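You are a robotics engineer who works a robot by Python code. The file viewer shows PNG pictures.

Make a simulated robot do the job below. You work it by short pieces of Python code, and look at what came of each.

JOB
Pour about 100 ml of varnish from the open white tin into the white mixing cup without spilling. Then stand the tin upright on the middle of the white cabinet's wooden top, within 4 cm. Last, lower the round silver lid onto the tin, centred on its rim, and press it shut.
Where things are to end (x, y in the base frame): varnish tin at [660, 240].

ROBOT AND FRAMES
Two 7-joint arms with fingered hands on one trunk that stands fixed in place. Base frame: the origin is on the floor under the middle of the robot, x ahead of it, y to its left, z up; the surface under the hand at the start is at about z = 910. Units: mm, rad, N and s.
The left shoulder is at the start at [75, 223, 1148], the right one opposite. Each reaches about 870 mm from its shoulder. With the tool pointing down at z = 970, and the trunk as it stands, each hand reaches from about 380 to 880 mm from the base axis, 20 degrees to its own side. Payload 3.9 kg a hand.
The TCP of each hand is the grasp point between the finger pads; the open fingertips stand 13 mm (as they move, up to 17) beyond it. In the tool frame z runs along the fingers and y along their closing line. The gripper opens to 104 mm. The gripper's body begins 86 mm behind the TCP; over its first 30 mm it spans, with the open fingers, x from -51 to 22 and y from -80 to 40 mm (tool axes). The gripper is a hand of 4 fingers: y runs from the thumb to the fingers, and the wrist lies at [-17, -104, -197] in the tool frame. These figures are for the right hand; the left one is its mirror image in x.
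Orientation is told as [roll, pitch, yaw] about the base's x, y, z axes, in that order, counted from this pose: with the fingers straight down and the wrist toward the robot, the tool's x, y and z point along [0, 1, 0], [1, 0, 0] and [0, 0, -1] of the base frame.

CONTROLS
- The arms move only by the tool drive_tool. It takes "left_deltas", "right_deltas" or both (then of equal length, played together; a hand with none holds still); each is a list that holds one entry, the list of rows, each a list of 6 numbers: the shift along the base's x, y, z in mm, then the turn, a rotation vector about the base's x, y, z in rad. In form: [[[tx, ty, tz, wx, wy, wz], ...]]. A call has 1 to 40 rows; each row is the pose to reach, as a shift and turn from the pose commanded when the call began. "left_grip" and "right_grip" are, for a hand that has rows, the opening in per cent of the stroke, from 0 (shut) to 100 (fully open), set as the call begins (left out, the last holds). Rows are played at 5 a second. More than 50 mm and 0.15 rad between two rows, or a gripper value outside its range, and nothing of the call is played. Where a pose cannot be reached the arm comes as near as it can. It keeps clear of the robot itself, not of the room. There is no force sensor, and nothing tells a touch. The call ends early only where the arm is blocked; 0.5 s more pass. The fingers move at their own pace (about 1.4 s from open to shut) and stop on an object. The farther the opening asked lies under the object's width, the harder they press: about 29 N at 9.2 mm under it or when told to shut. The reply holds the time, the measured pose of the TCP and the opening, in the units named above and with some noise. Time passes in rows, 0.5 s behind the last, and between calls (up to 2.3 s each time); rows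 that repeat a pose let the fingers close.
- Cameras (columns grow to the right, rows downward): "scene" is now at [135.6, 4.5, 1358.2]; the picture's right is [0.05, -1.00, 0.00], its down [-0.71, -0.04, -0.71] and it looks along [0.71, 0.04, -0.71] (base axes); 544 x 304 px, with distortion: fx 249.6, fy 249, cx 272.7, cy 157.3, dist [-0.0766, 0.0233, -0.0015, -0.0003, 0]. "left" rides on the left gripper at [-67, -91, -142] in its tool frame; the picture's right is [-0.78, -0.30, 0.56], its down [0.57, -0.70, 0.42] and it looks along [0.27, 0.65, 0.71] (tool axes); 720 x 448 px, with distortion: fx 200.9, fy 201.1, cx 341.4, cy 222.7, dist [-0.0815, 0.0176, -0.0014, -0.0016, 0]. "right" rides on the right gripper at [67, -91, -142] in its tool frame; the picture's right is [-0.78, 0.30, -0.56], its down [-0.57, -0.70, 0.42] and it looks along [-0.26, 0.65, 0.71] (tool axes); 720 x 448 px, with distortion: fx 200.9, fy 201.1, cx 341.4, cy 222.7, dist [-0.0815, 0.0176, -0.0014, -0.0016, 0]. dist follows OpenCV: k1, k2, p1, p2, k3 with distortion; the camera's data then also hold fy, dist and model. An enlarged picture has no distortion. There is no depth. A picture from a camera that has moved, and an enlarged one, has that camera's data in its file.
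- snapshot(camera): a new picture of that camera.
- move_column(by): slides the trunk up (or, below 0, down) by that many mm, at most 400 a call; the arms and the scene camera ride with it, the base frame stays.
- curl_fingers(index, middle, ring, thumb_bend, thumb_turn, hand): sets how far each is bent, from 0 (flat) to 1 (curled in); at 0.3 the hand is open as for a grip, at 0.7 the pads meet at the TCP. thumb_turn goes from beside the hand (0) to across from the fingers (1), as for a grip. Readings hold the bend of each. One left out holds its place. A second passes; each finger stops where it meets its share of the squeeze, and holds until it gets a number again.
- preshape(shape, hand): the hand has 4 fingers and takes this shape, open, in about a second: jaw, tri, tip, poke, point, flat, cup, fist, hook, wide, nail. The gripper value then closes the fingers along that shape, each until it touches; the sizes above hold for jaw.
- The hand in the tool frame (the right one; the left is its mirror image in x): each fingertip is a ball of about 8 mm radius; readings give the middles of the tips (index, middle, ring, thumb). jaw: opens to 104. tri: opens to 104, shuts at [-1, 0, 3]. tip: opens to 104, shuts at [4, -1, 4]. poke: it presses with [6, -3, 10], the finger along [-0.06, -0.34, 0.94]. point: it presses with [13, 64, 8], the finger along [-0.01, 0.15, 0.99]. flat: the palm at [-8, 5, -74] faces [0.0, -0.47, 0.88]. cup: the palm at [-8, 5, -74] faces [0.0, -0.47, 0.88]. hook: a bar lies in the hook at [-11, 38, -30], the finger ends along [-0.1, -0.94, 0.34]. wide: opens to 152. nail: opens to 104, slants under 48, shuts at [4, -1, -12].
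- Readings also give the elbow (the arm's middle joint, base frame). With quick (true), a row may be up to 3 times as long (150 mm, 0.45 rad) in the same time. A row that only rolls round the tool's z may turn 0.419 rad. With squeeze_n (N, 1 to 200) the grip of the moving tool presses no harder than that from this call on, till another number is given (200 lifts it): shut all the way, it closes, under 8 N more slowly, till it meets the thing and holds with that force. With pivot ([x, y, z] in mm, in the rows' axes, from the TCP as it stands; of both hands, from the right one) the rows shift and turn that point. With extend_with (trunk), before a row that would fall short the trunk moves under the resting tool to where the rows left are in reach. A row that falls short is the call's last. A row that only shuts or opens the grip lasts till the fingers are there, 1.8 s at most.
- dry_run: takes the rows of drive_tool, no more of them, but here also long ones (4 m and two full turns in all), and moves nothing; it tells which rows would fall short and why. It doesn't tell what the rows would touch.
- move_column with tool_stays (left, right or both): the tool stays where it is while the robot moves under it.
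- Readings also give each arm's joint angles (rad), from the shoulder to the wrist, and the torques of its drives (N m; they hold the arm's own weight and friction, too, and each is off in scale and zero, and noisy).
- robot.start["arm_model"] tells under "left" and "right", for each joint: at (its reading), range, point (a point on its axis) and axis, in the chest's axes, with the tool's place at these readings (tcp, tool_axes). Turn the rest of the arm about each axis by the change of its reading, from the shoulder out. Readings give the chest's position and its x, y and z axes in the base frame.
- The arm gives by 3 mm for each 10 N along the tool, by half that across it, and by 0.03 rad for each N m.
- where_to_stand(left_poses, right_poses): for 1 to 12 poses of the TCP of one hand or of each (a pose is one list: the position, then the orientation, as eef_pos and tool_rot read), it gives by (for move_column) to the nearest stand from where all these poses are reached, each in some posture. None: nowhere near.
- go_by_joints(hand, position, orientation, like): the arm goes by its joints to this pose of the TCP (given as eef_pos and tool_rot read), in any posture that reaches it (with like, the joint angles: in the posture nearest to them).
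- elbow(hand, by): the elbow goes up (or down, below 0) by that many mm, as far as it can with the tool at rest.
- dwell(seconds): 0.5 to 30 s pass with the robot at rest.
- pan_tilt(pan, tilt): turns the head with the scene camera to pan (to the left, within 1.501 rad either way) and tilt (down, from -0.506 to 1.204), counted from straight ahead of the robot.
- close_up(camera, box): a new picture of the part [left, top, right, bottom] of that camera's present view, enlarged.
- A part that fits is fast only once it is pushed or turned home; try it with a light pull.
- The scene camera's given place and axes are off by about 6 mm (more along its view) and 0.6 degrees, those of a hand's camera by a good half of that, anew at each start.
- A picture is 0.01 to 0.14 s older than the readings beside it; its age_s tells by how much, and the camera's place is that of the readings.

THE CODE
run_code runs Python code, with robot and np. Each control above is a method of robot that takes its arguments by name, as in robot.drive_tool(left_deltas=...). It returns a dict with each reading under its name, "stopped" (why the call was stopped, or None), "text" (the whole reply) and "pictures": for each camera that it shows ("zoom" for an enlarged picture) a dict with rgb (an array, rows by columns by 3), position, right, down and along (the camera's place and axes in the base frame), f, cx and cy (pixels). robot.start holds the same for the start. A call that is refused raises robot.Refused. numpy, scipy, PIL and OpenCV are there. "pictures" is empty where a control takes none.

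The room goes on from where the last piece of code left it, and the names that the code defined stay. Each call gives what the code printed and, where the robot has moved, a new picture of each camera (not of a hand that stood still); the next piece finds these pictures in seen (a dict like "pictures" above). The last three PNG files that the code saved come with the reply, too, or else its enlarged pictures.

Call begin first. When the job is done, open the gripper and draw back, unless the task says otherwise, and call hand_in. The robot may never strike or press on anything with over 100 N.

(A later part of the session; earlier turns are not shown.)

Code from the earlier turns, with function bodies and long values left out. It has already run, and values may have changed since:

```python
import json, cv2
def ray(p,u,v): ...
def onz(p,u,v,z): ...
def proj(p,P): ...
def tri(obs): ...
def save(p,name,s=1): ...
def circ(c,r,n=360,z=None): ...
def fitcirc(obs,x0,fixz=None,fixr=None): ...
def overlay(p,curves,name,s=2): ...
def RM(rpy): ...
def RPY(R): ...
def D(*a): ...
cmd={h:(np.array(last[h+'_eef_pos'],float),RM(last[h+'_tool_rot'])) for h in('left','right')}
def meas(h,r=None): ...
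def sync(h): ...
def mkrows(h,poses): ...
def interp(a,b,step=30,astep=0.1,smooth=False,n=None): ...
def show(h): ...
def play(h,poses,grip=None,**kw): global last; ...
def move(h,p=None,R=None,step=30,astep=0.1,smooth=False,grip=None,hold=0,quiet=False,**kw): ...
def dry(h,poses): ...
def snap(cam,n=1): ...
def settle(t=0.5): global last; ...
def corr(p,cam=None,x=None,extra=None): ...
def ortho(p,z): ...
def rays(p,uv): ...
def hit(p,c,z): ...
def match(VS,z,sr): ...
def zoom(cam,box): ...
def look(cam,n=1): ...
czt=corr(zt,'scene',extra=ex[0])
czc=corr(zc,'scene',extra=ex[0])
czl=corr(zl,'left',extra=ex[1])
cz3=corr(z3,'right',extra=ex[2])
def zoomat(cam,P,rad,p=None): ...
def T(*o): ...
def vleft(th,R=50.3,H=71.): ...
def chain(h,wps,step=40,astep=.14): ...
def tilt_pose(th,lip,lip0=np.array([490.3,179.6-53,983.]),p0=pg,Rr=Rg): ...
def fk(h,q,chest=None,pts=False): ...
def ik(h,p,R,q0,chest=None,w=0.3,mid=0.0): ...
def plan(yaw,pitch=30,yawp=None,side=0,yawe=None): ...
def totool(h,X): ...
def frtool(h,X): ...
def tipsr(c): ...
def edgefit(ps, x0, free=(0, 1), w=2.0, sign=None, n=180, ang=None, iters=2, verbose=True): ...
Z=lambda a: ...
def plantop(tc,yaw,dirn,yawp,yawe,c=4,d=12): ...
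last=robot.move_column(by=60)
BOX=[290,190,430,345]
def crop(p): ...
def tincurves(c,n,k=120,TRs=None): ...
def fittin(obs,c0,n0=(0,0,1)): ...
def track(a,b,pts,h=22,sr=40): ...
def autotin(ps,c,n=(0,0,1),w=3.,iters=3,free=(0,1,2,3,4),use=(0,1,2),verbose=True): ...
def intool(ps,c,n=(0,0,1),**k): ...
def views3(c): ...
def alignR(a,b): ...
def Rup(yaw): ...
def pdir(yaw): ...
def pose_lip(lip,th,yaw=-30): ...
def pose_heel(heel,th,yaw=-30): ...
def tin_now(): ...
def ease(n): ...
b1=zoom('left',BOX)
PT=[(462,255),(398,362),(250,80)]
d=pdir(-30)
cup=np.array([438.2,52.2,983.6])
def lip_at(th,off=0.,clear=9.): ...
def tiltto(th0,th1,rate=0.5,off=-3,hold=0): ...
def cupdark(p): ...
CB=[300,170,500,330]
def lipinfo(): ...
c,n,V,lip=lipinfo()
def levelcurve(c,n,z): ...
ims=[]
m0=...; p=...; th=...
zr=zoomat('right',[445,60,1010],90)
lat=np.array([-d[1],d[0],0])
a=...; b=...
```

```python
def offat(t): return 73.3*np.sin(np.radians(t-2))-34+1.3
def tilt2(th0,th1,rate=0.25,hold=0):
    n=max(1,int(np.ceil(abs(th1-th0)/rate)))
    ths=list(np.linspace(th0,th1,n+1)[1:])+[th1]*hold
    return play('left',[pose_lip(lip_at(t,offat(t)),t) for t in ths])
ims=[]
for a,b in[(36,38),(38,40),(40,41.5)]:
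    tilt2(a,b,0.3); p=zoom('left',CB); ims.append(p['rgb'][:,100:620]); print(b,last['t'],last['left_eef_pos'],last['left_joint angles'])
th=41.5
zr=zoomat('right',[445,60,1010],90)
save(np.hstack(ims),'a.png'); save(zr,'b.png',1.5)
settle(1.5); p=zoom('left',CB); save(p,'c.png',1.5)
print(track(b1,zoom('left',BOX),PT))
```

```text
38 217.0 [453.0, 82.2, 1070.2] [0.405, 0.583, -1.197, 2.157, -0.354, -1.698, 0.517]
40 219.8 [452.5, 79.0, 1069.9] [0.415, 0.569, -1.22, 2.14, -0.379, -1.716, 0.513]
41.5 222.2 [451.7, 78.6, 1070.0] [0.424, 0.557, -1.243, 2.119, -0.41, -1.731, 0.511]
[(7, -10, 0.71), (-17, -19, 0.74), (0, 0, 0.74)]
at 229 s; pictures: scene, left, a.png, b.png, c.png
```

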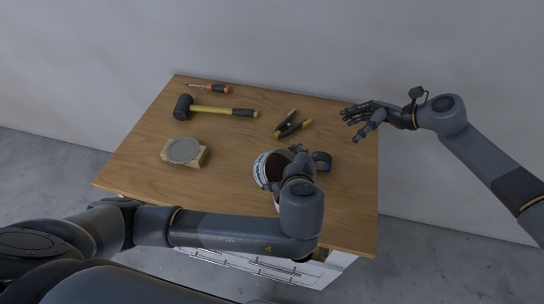

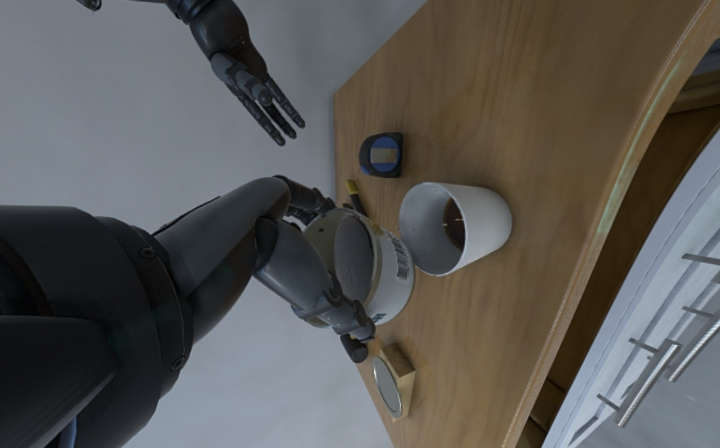

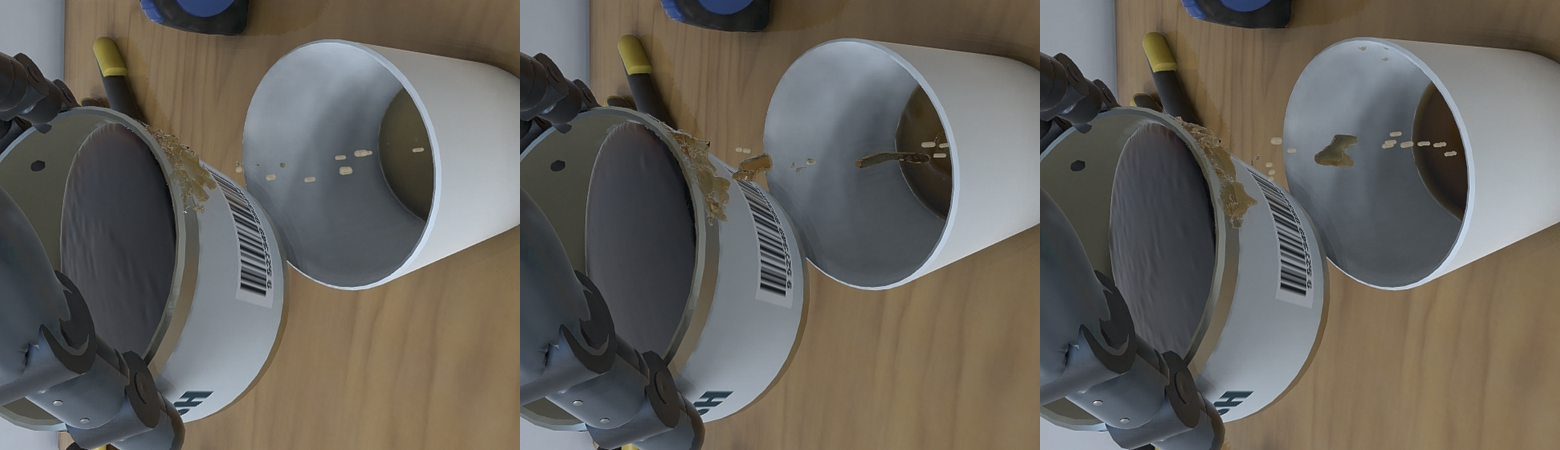

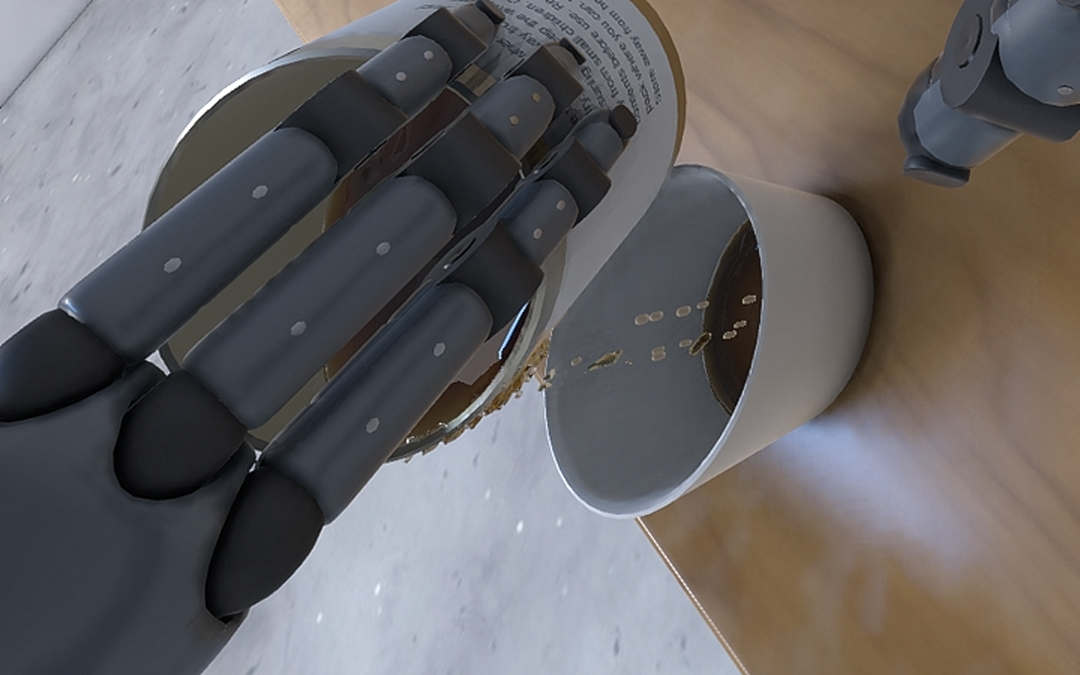

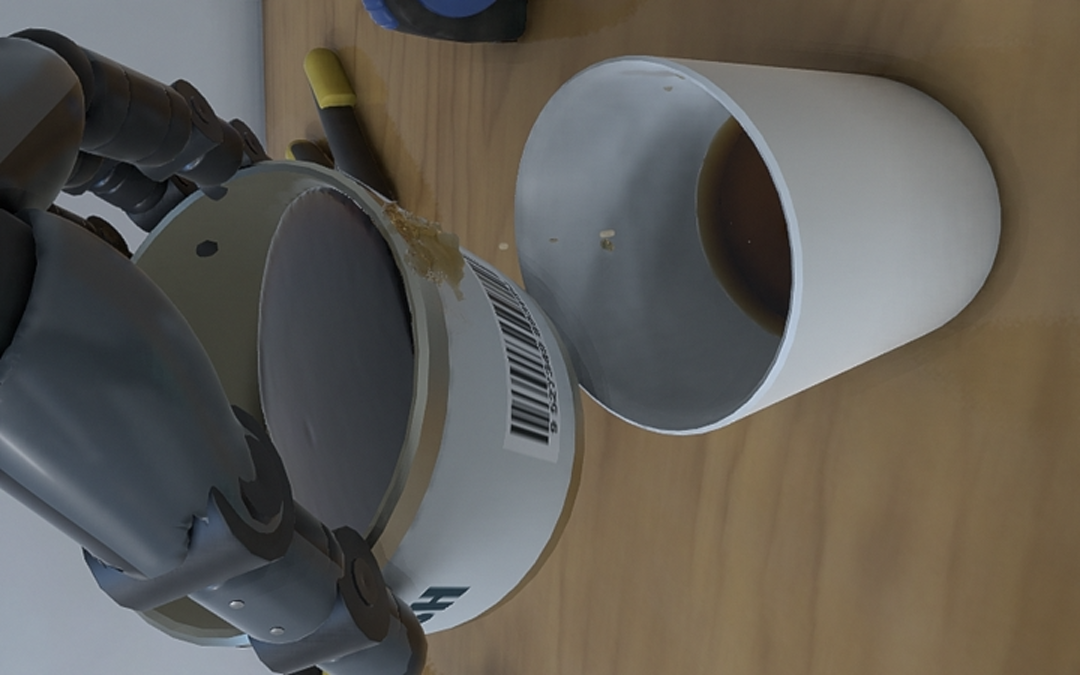

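```python
zl=zoomat('left',cup-[0,0,25],55); zr=zoomat('right',cup-[0,0,25],55)
print('bottom',fitcirc([(cz3,[(779,650),(800,575),(870,505),(950,479),(1000,495),(1016,545),(990,625),(930,690),(855,717),(800,697)],2),(czc,[(422,355),(470,312),(545,293),(610,305),(650,333)],2),(czl,[(590,283),(660,268),(740,277),(790,300),(818,327)],1.5)],[438,52,913,33]))
ZB,RB,RT=913.,33.8,43.2
def rc(z): return RB+(RT-RB)*(z-ZB)/(983.6-ZB)
def vol(z): h=z-ZB; r=rc(z); return np.pi*h*(RB*RB+RB*r+r*r)/3000
def level(p,name=None):
    x=edgefit([p],[*cup,45.],w=3,verbose=False,iters=2); x=edgefit([p],x,w=1.2,verbose=False)
    g=cv2.GaussianBlur(p['rgb'].astype(np.float32),(0,0),0.8); zs=np.arange(913,960,.25); out=[]
    az=np.arctan2(*(x[:2]-p['position'][:2])[::-1])
    for a in az+np.radians(np.linspace(-30,30,25)):
        P=np.c_[x[0]+rc(zs)*np.cos(a),x[1]+rc(zs)*np.sin(a),zs]
        o=p['position']; X=o+(P-o)*((983.6-o[2])/(zs-o[2]))[:,None]; vis=np.hypot(*(X[:,:2]-x[:2]).T)<41.5
        uv=proj(p,P).astype(np.float32); b=cv2.remap(g[...,2],uv[None,:,0],uv[None,:,1],cv2.INTER_LINEAR)[0]
        dd=np.gradient(b)*vis; out.append(zs[dd.argmax()])
    z=np.median(out)
    print(p['cam'],'rim',x[:2].round(1),'level',z,'spread',np.percentile(out,[20,80]),'ml',round(vol(z),1))
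    if name: overlay(p,[circ(x,45,90),circ(x,rc(z),90,z=z)],name,1.5)
    return z
level(zl,'a.png'); level(zr,'b.png'); print([(z,round(vol(z))) for z in(935,936,937,938,939,940)])
```

```text
bottom (array([438.1,  52. , 911.1,  34.3]), array([-0. ,  0. , -0.9, -0.5,  0.9,  0. , -0.1,  0.8,  0.4, -0.3,  0.3,
        0.5,  0.5,  0.8,  0.7, -1.4, -0.4, -0.7, -0.9,  0. ]))
left rim [438.1  54.8] level 925.25 spread [925.25 925.5 ] ml 46.1
right rim [438.3  53.9] level 923.25 spread [922.75 923.75] ml 38.3
[(935, 86), (936, 90), (937, 95), (938, 99), (939, 103), (940, 108)]
at 233 s; pictures: a.png, b.png
```

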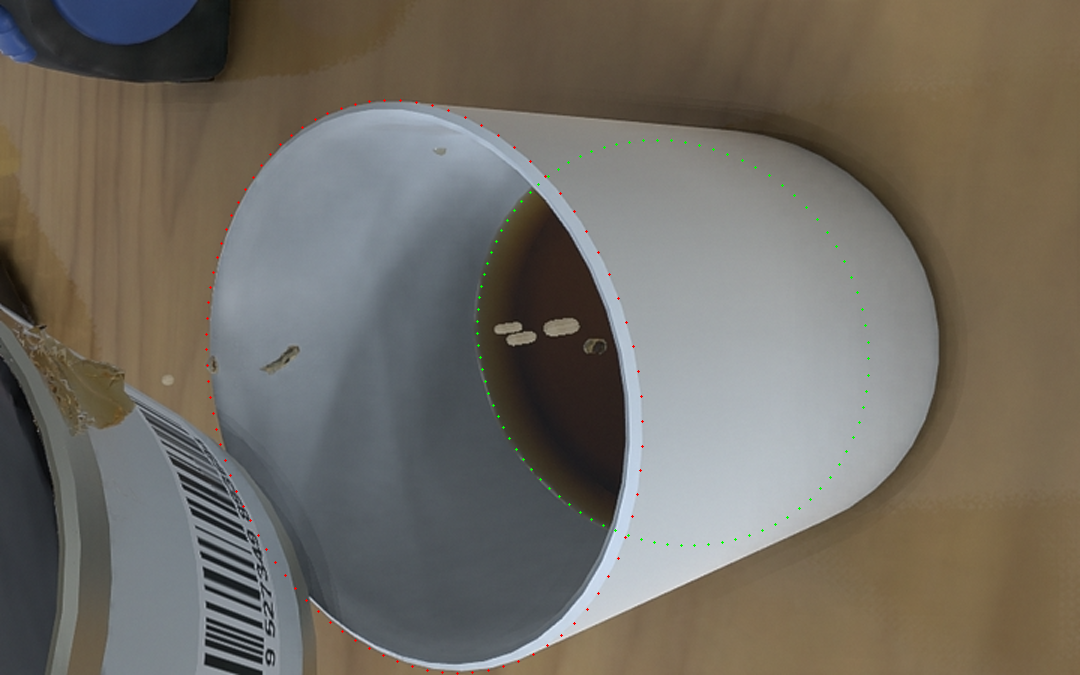

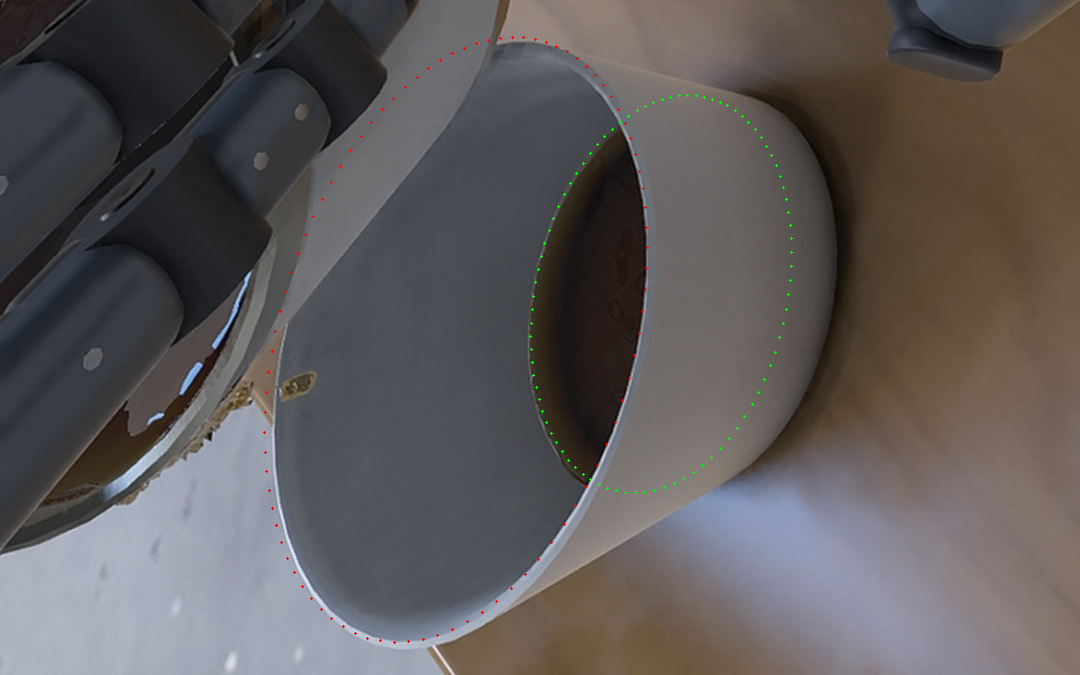

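```python
ZB,RB=911.8,34.3
def lev():
    p=zoomat('left',cup-[0,0,25],55,p=corr(robot.snapshot(camera='left')['pictures']['left'],'left')); return level(p),p
ims=[]
tilt2(41.5,45,0.3); th=45
for i in range(14):
    z,p=lev(); print(th,last['t']); ims.append(p['rgb'][::2,::2])
    if vol(z)>=96: break
    if i>=1 and vol(z)<90 and th<48: tilt2(th,th+0.6,0.3); th+=0.6
    elif i>=4 and th<48: tilt2(th,th+0.3,0.3); th+=0.3
    else: settle(0.7)
# tilt back about the lip, keeping the heel over the cup
play('left',[pose_lip(lip_at(t,offat(t)),t) for t in np.linspace(th,34,11)[1:]]+[pose_lip(lip_at(34,offat(34)),34)]*2); th=34
settle(2); z,p=lev(); level(p,'b.png'); save(zoom('left',CB),'c.png',1.5)
while len(ims)%4: ims.append(ims[0]*0)
save(np.vstack([np.hstack(ims[i:i+4]) for i in range(0,len(ims),4)]),'a.png')
print(track(b1,zoom('left',BOX),PT))
```

```text
left rim [436.8  54.3] level 927.75 spread [927.75 928.  ] ml 62.4
45 238.8
left rim [439.2  55. ] level 928.25 spread [928.25 928.25] ml 64.5
45 240.9
left rim [438.5  55.5] level 930.5 spread [930.5  930.55] ml 73.9
45.6 243.6
left rim [438.   55.1] level 932.75 spread [929.7 933. ] ml 83.4
46.2 246.1
left rim [438.   54.5] level 933.5 spread [933.25 933.75] ml 86.7
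46.800000000000004 248.6
left rim [439.9  55.7] level 932.5 spread [932.25 932.75] ml 82.4
47.400000000000006 251.1
left rim [440.2  55.8] level 936.25 spread [936.  936.5] ml 98.6
48.00000000000001 253.5
left rim [439.1  54.7] level 938.5 spread [938.5 938.5] ml 108.5
left rim [439.1  54.7] level 938.5 spread [938.5 938.5] ml 108.5
[(8, -11, 0.66), (-16, -18, 0.74), (0, 0, 0.77)]
at 263 s; pictures: scene, left, b.png, c.png, a.png
```

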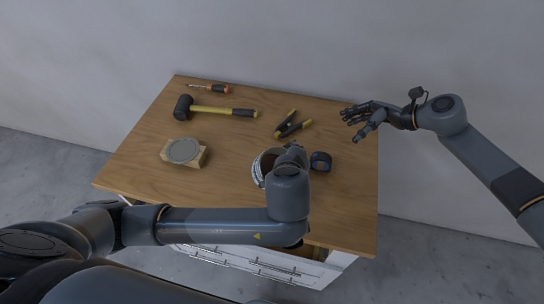

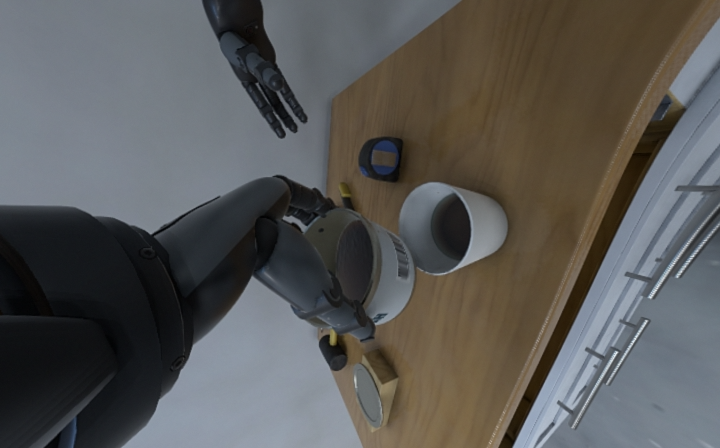

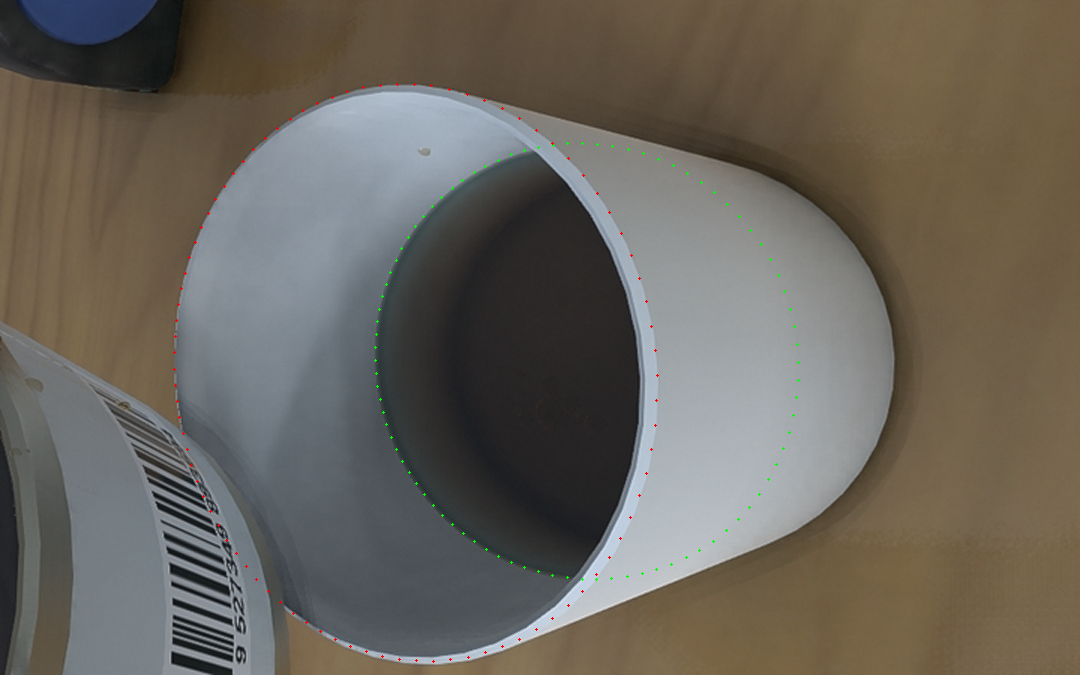

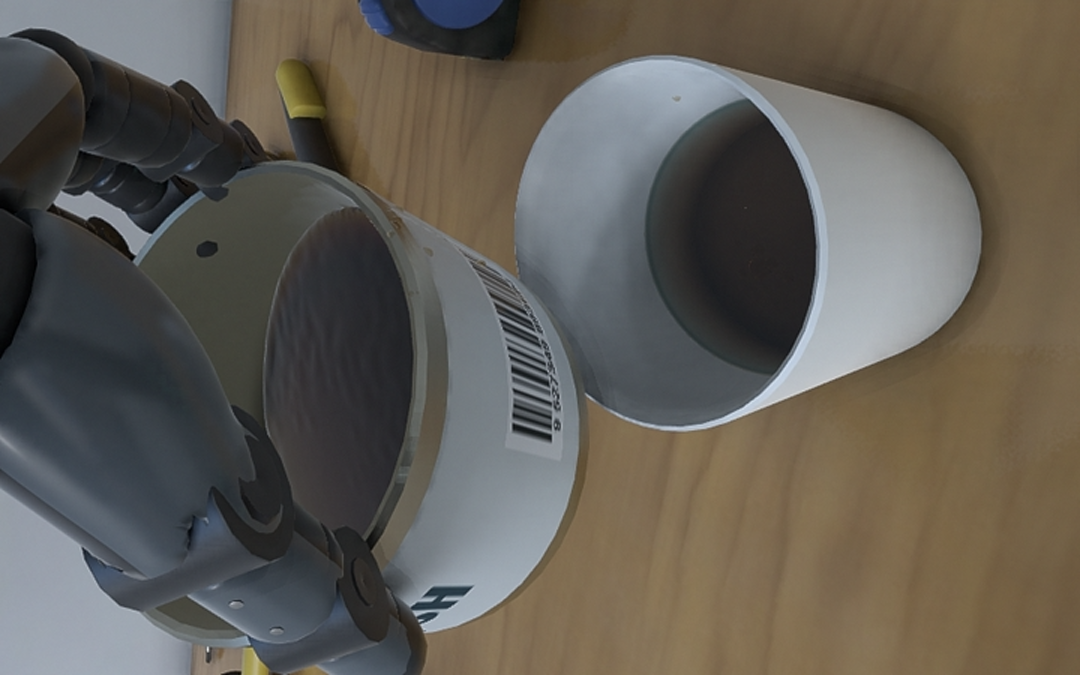

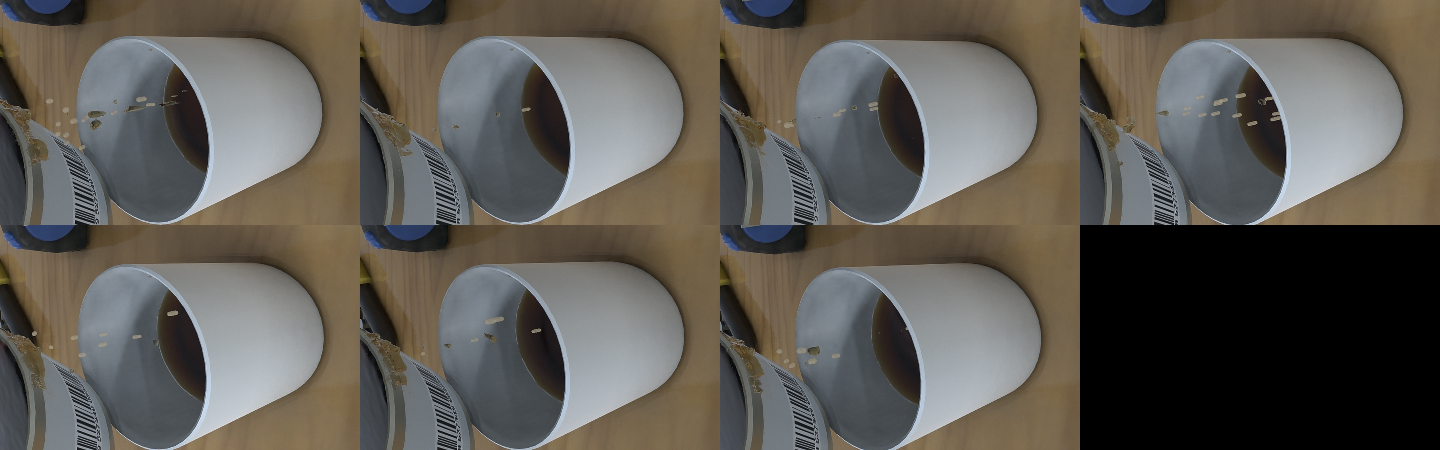

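```python
play('left',[pose_lip(lip_at(t,o,cl),t) for t,o,cl in zip(34+(4-34)*ease(22),offat(34)+(-10-offat(34))*ease(22),9+9*ease(22))])
settle(2); show('left')
c,n,V,lip=lipinfo()
overlay(V[0],tincurves(c,n)[0],'a.png',1.5); overlay(V[1],tincurves(c,n)[0],'b.png',1.5)
zr=zoomat('right',cup-[0,0,25],100); save(zr,'c.png',1.5)
print(track(b1,zoom('left',BOX),PT))
```

```text
left t 270.2 pos [465.4, 103.2, 1067.8] rpy [  8.6   1.  -29.7] open 94.5 cmd [ 465.3  102.9 1067.3] [  8.2   1.  -29.9] elbow [152.3, 397.3, 1172.2] q [0.204, 0.724, -0.744, 2.304, 0.251, -1.365, 0.497] chest [1.5, 0.2, 1393.7]
tin [ 469.6  106.2 1077.3] lean [ 0.  -0.7] med 0.52 210
   in tool [ 6.1  1.9 -8.7] [ 8.  -0.6] tip depth [-13.8 -13.6  -5.5 -10.1] r [57.4 56.2 58.6 60.2]
   tilt 0.7 dir [ 0.01 -1.    0.  ] lip-cup [32.1  1.  93. ] heel-cup [32.1  1.9 19.8]
[(8, -10, 0.7), (-15, -18, 0.73), (1, 1, 0.86)]
at 270 s; pictures: scene, left, a.png, b.png, c.png
```

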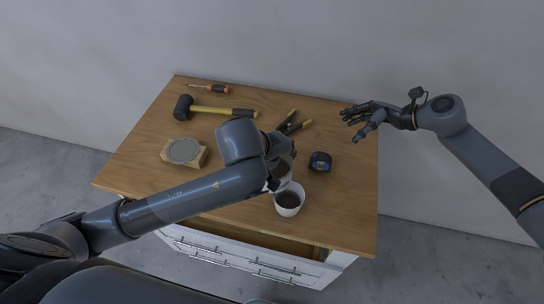

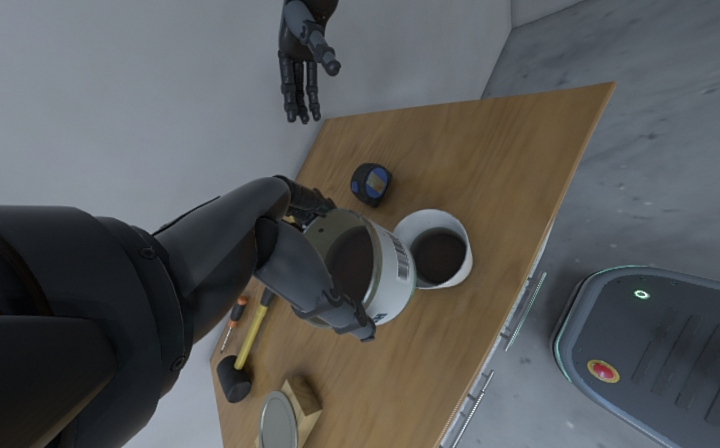

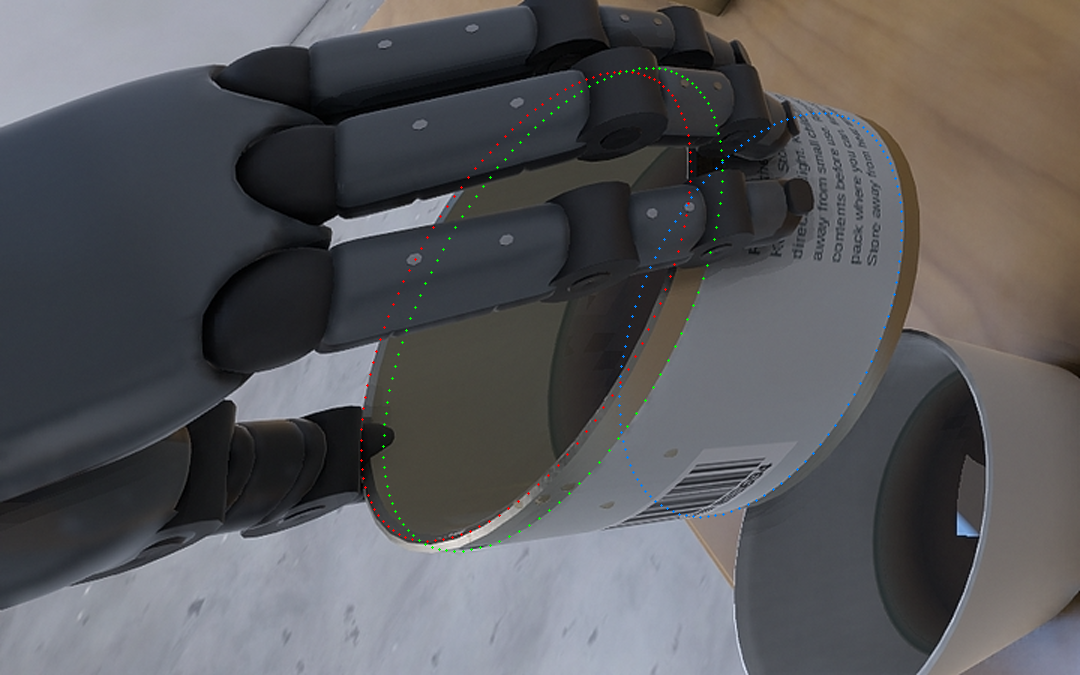

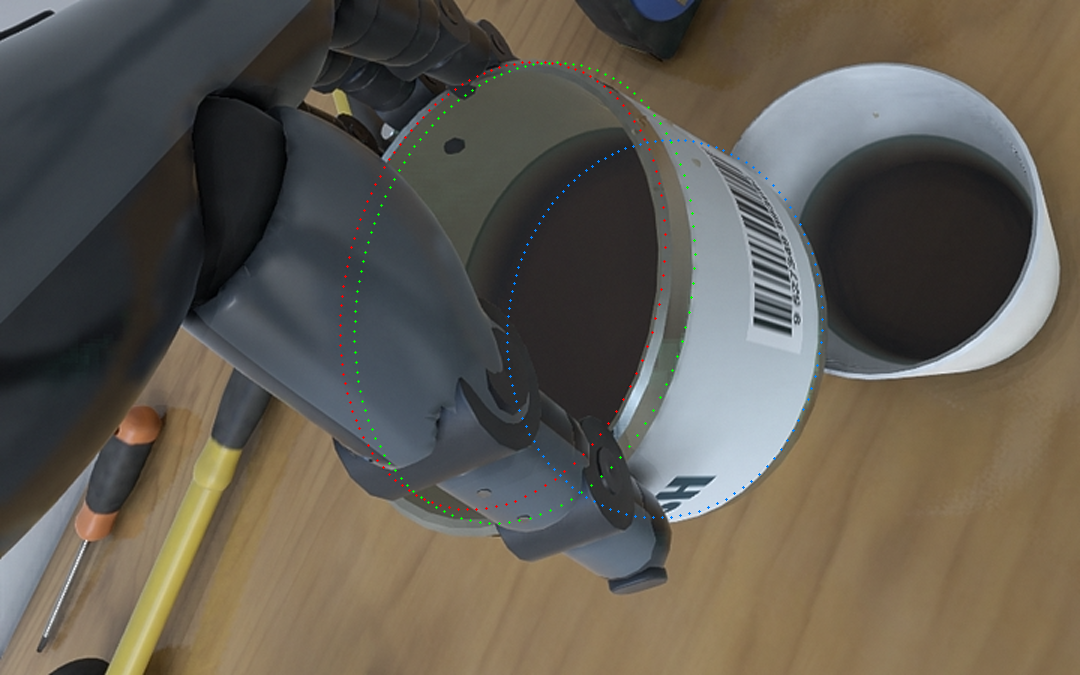

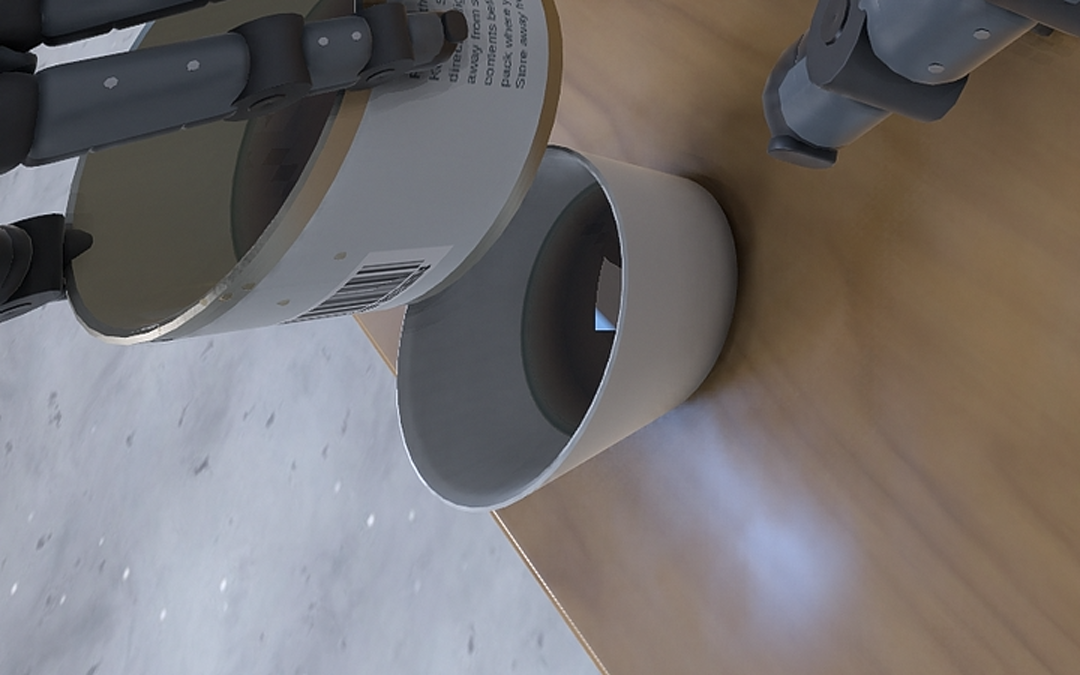

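```python
cT=np.array([6.3,1.9,-8.8]); nT=np.array([np.radians(7.7),np.radians(-0.6),-1.]); nT/=np.linalg.norm(nT)
def pose_c(c,yaw=-30):
    R=Rup(yaw); return (np.array(c,float)-R@cT,R)
W=[pose_c([525,190,1078]),pose_c([560,205,1003]),pose_c([660,240,1000]),pose_c([660,240,982])]
print(dry('left',chain('left',W)))
move('left',*W[0],step=12,smooth=True)
move('left',*W[1],step=12,smooth=True)
move('left',*W[2],step=12,smooth=True,hold=1)
c,n=tin_now(); V=views3(c); c,n=intool(V,c,n)
for p,nm in zip(V,'abc'): overlay(p,tincurves(c,n)[0],nm+'.png',1.5)
```

```text
every row is in reach
left fingertips at the last pose, as now bent (base frame): [[699.0, 199.0, 968.0], [712.0, 218.0, 969.0], [719.0, 240.0, 976.0], [606.0, 266.0, 972.0]]
left t 273.5 pos [521.5, 187.1, 1069.5] rpy [  7.6   0.8 -29.9] open 94.6 cmd [ 520.7  186.6 1068.5] [  7.7   0.6 -30. ] elbow [147.8, 428.4, 1200.7] q [0.188, 0.853, -0.52, 2.185, 0.529, -1.204, 0.318] chest [1.5, 0.3, 1393.7]
left t 276.4 pos [557.0, 201.3, 993.7] rpy [  7.6   0.8 -29.9] open 94.6 cmd [555.7 201.6 993.5] [  7.7   0.6 -30. ] elbow [155.6, 412.4, 1187.1] q [0.216, 0.78, -0.593, 1.922, 0.494, -1.012, 0.234] chest [1.5, 0.4, 1393.7]
left t 279.9 pos [657.1, 237.5, 989.8] rpy [  7.7   0.6 -29.7] open 94.6 cmd [655.7 236.6 990.5] [  7.7   0.6 -30. ] elbow [225.1, 383.4, 1203.7] q [0.483, 0.709, -0.609, 1.513, 0.698, -0.918, 0.031] chest [1.7, 0.4, 1393.7]
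tin [661.1 241.7 997.1] lean [-1.1  0.7] med 0.3 367
   in tool [ 6.6  1.3 -6.5] [ 7.8 -1.9] tip depth [-12.9 -12.8  -5.5  -6.7] r [58.1 56.5 59.5 59.7]
at 280 s; pictures: scene, left, a.png, b.png, c.png
```

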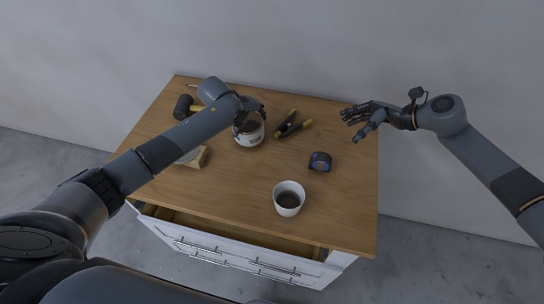

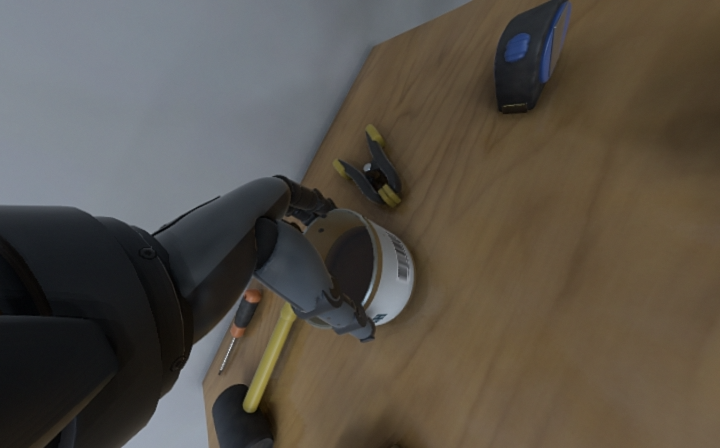

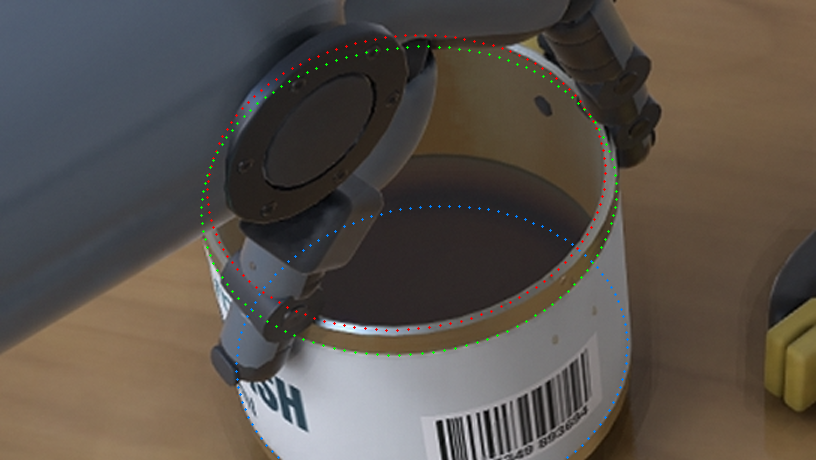

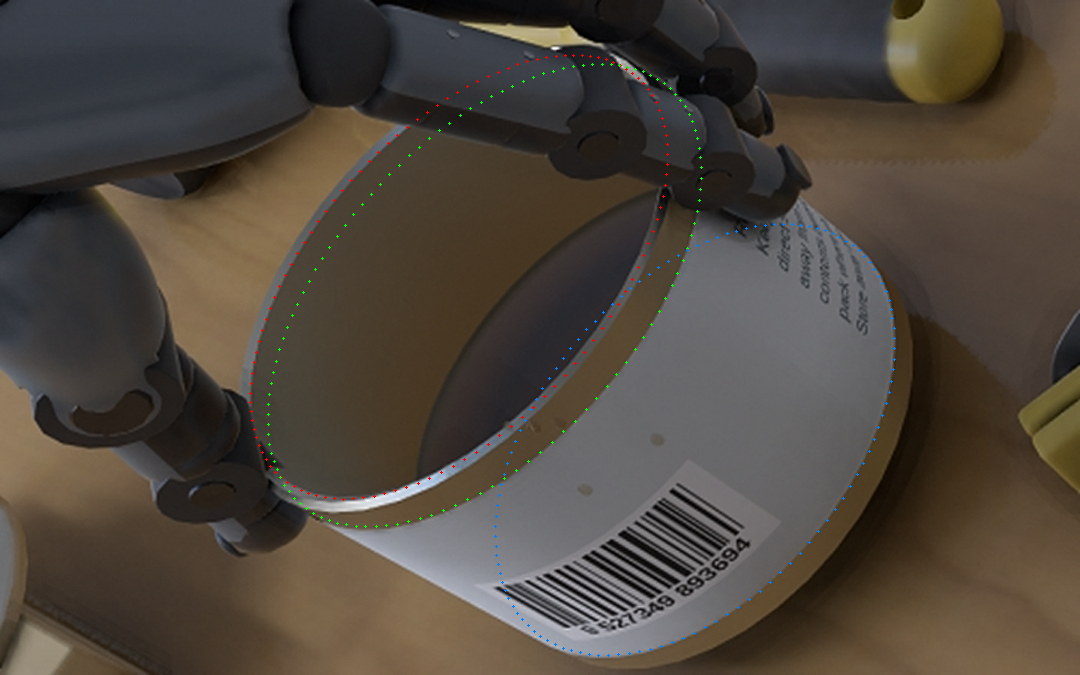

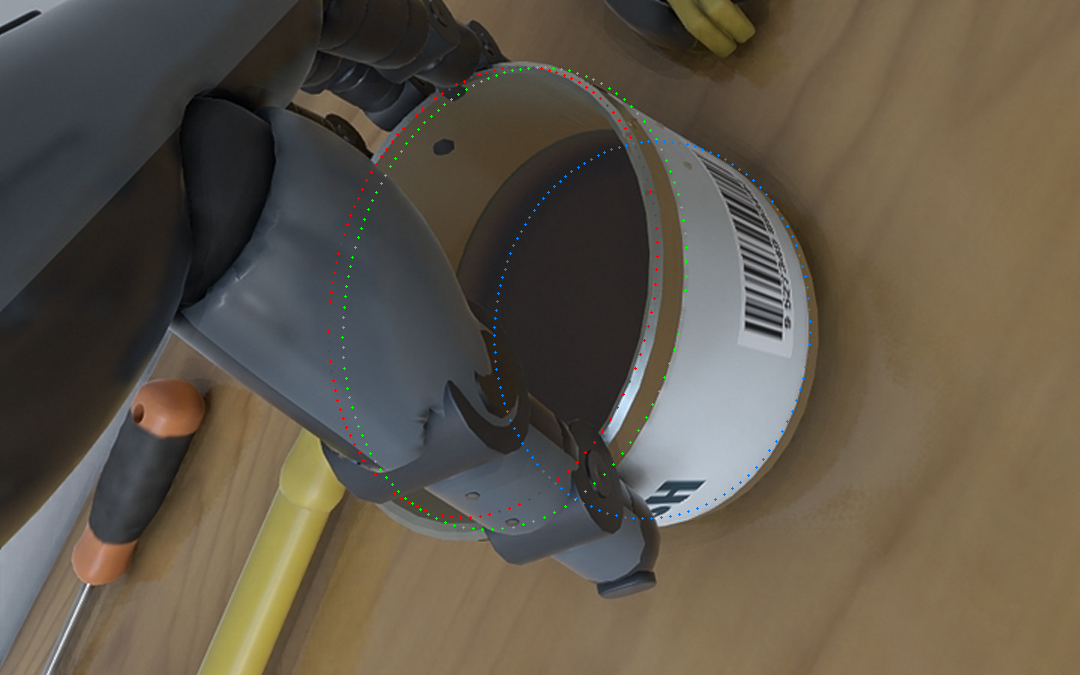

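```python
p0=cmd['left'][0].copy(); print(last['left_joint torques'])
move('left',p0+[-1,-1,-16.5],step=2.5,smooth=True,hold=2); print(last['left_joint torques'])
move('left',grip=88,hold=2); tipsr([660,240])
move('left',cmd['left'][0]+[0,0,60],step=10,smooth=True)
move('left',[590,330,1110],RM(D(0,5,-30)),hold=1)
tin=np.array([660,240,983.3]); V=views3(tin)
for p in V: autotin([p],tin,free=(0,1),w=4)
c,n=autotin(V,tin,free=(0,1),w=4); autotin(V,c)
def tinlevel(p,c,name=None):
    c,n=autotin([p],c,free=(0,1),verbose=False,w=3)
    g=cv2.GaussianBlur(p['rgb'].astype(np.float32),(0,0),0.8); zs=np.arange(930,965,.25); out=[]
    az=np.arctan2(*(c[:2]-p['position'][:2])[::-1])
    for a in az+np.radians(np.linspace(-30,30,25)):
        P=np.c_[np.full(len(zs),c[0]+50.3*np.cos(a)),np.full(len(zs),c[1]+50.3*np.sin(a)),zs]
        uv=proj(p,P).astype(np.float32); b=cv2.remap(g[...,1],uv[None,:,0],uv[None,:,1],cv2.INTER_LINEAR)[0]
        out.append(zs[np.gradient(b).argmax()])
    z=np.median(out); print(p['cam'],'tin level',z,np.percentile(out,[20,80]))
    if name: overlay(p,[circ(c,50.3,90),circ(c,50.3,90,z=z)],name,1.5)
    return z
tinlevel(czt,[490.3,179.6,983.3]); tinlevel(czl,[490.3,179.6,983.3])
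tinlevel(V[0],c,'a.png'); tinlevel(V[1],c); tinlevel(V[2],c,'b.png')
level(zoomat('scene',cup-[0,0,25],60),'c.png')
```

```text
[15.74, 5.76, 8.48, 7.42, -1.13, 0.98, -0.08]
left t 283.0 pos [654.3, 235.2, 976.2] rpy [  7.8   0.7 -29.8] open 94.6 cmd [654.7 235.6 974. ] [  7.7   0.6 -30. ] elbow [228.8, 381.3, 1201.4] q [0.478, 0.691, -0.621, 1.482, 0.682, -0.892, 0.028] chest [1.1, -0.2, 1393.7]
[12.42, 6.25, 6.77, 5.28, -0.8, 0.29, -0.12]
left t 284.9 pos [654.7, 235.3, 974.9] rpy [  7.8   0.5 -29.8] open 135.1 cmd [654.7 235.6 974. ] [  7.7   0.6 -30. ] elbow [225.9, 381.2, 1200.3] q [0.476, 0.689, -0.621, 1.48, 0.682, -0.885, 0.026] chest [1.2, 0.2, 1393.7]
tips [[-14.1, 73.5, -6.8], [10.5, 75.1, -5.9], [35.7, 74.9, -9.5], [-0.8, -75.3, -5.5]] bend [0.21, 0.21, 0.2, 0.0, 0.97] open 135.1 r [74.5 73.  77.7 78. ] z [979. 982. 989. 981.]
left t 287.1 pos [654.4, 236.4, 1033.2] rpy [  7.8   0.5 -29.8] open 134.1 cmd [ 654.7  235.6 1034. ] [  7.7   0.6 -30. ] elbow [229.8, 393.5, 1215.8] q [0.499, 0.754, -0.567, 1.614, 0.726, -1.012, 0.058] chest [1.2, 0.2, 1393.7]
left t 288.9 pos [589.0, 330.1, 1110.8] rpy [  0.    5.2 -29.9] open 134.1 cmd [ 590.  330. 1110.] [  0.   5. -30.] elbow [182.9, 461.0, 1263.9] q [0.37, 1.049, -0.298, 1.806, 1.159, -1.206, -0.054] chest [1.3, 0.1, 1393.4]
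tin [656.6 242.6 983.3] lean [0. 0.] med 0.19 161
tin [656.7 241.8 983.3] lean [0. 0.] med 0.23 204
tin [660.5 241.9 983.3] lean [0. 0.] med 0.7 74
tin [656.6 242.3 983.3] lean [0. 0.] med 0.39 488
tin [657.  243.1 982.4] lean [-0.1 -0.3] med 0.27 480
Traceback (most recent call last):
  File "code49", line 21, in <module>
    tinlevel(czt,[490.3,179.6,983.3]); tinlevel(czl,[490.3,179.6,983.3])
    ~~~~~~~~^^^^^^^^^^^^^^^^^^^^^^^^^
  File "code49", line 18, in tinlevel
    z=np.median(out); print(p['cam'],'tin level',z,np.percentile(out,[20,80]))
                            ~^^^^^^^
KeyError: 'cam'
at 289 s; pictures: scene, left, 483_zoom.png, 485_zoom.png, 487_zoom.png
```

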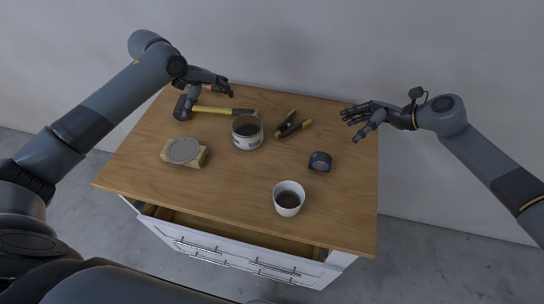

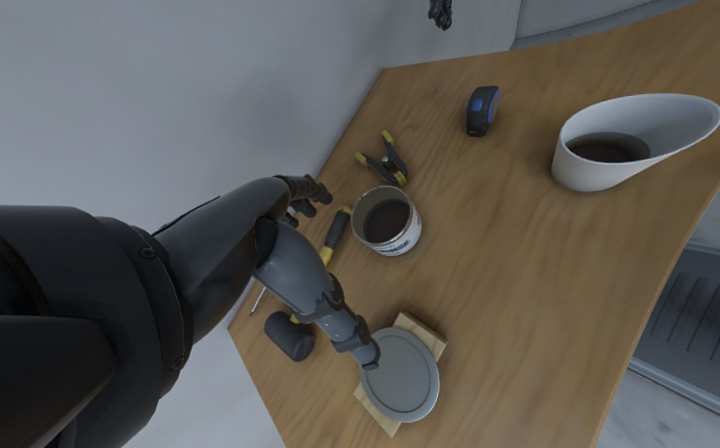

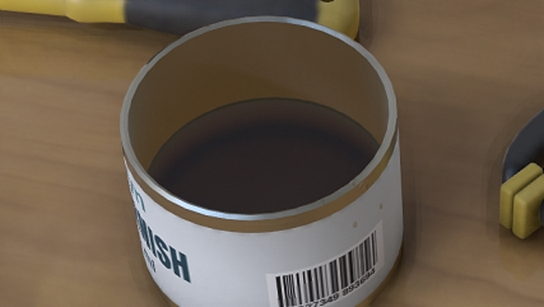

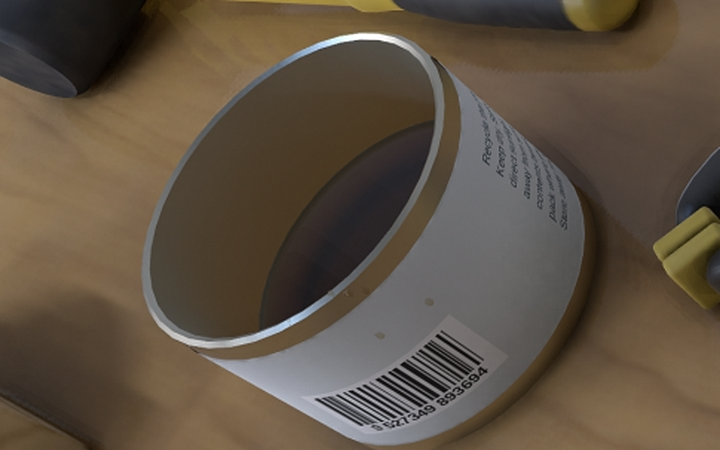

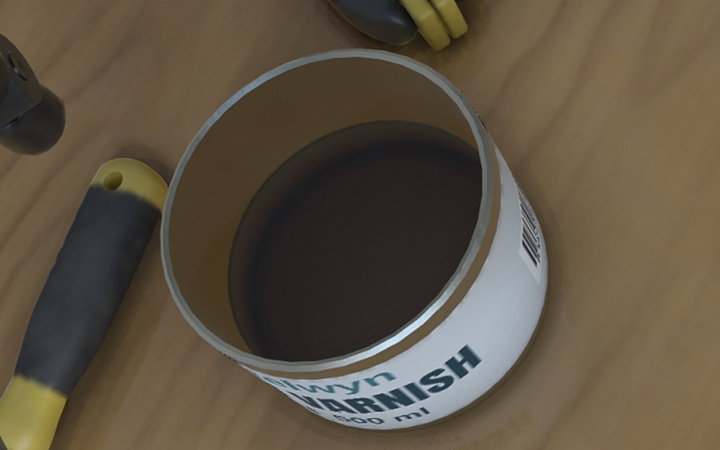

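```python
czt['cam']='scene0';czl['cam']='left0'
tinlevel(czt,[490.3,179.6,983.3]); tinlevel(czl,[490.3,179.6,983.3])
tin=np.array([656.7,242.4,983.3])
tinlevel(V[0],tin,'a.png'); tinlevel(V[1],tin); tinlevel(V[2],[657,245,983.3])
level(zoomat('scene',cup-[0,0,25],65),'b.png'); level(zoomat('right',cup-[0,0,25],55))
save(zoomat('scene',[470,100,930],150),'c.png',2)
```

```text
scene0 tin level 953.75 [953.5 954. ]
left0 tin level 953.75 [953.45 954.05]
scene tin level 940.25 [940.25 940.3 ]
right tin level 940.0 [940.   940.25]
left tin level 939.75 [939.75 940.  ]
scene rim [437.7  52.3] level 938.5 spread [938.5  938.75] ml 108.5
right rim [438.4  51.7] level 938.5 spread [938.5  938.75] ml 108.5
at 289 s; pictures: a.png, b.png, c.png
```

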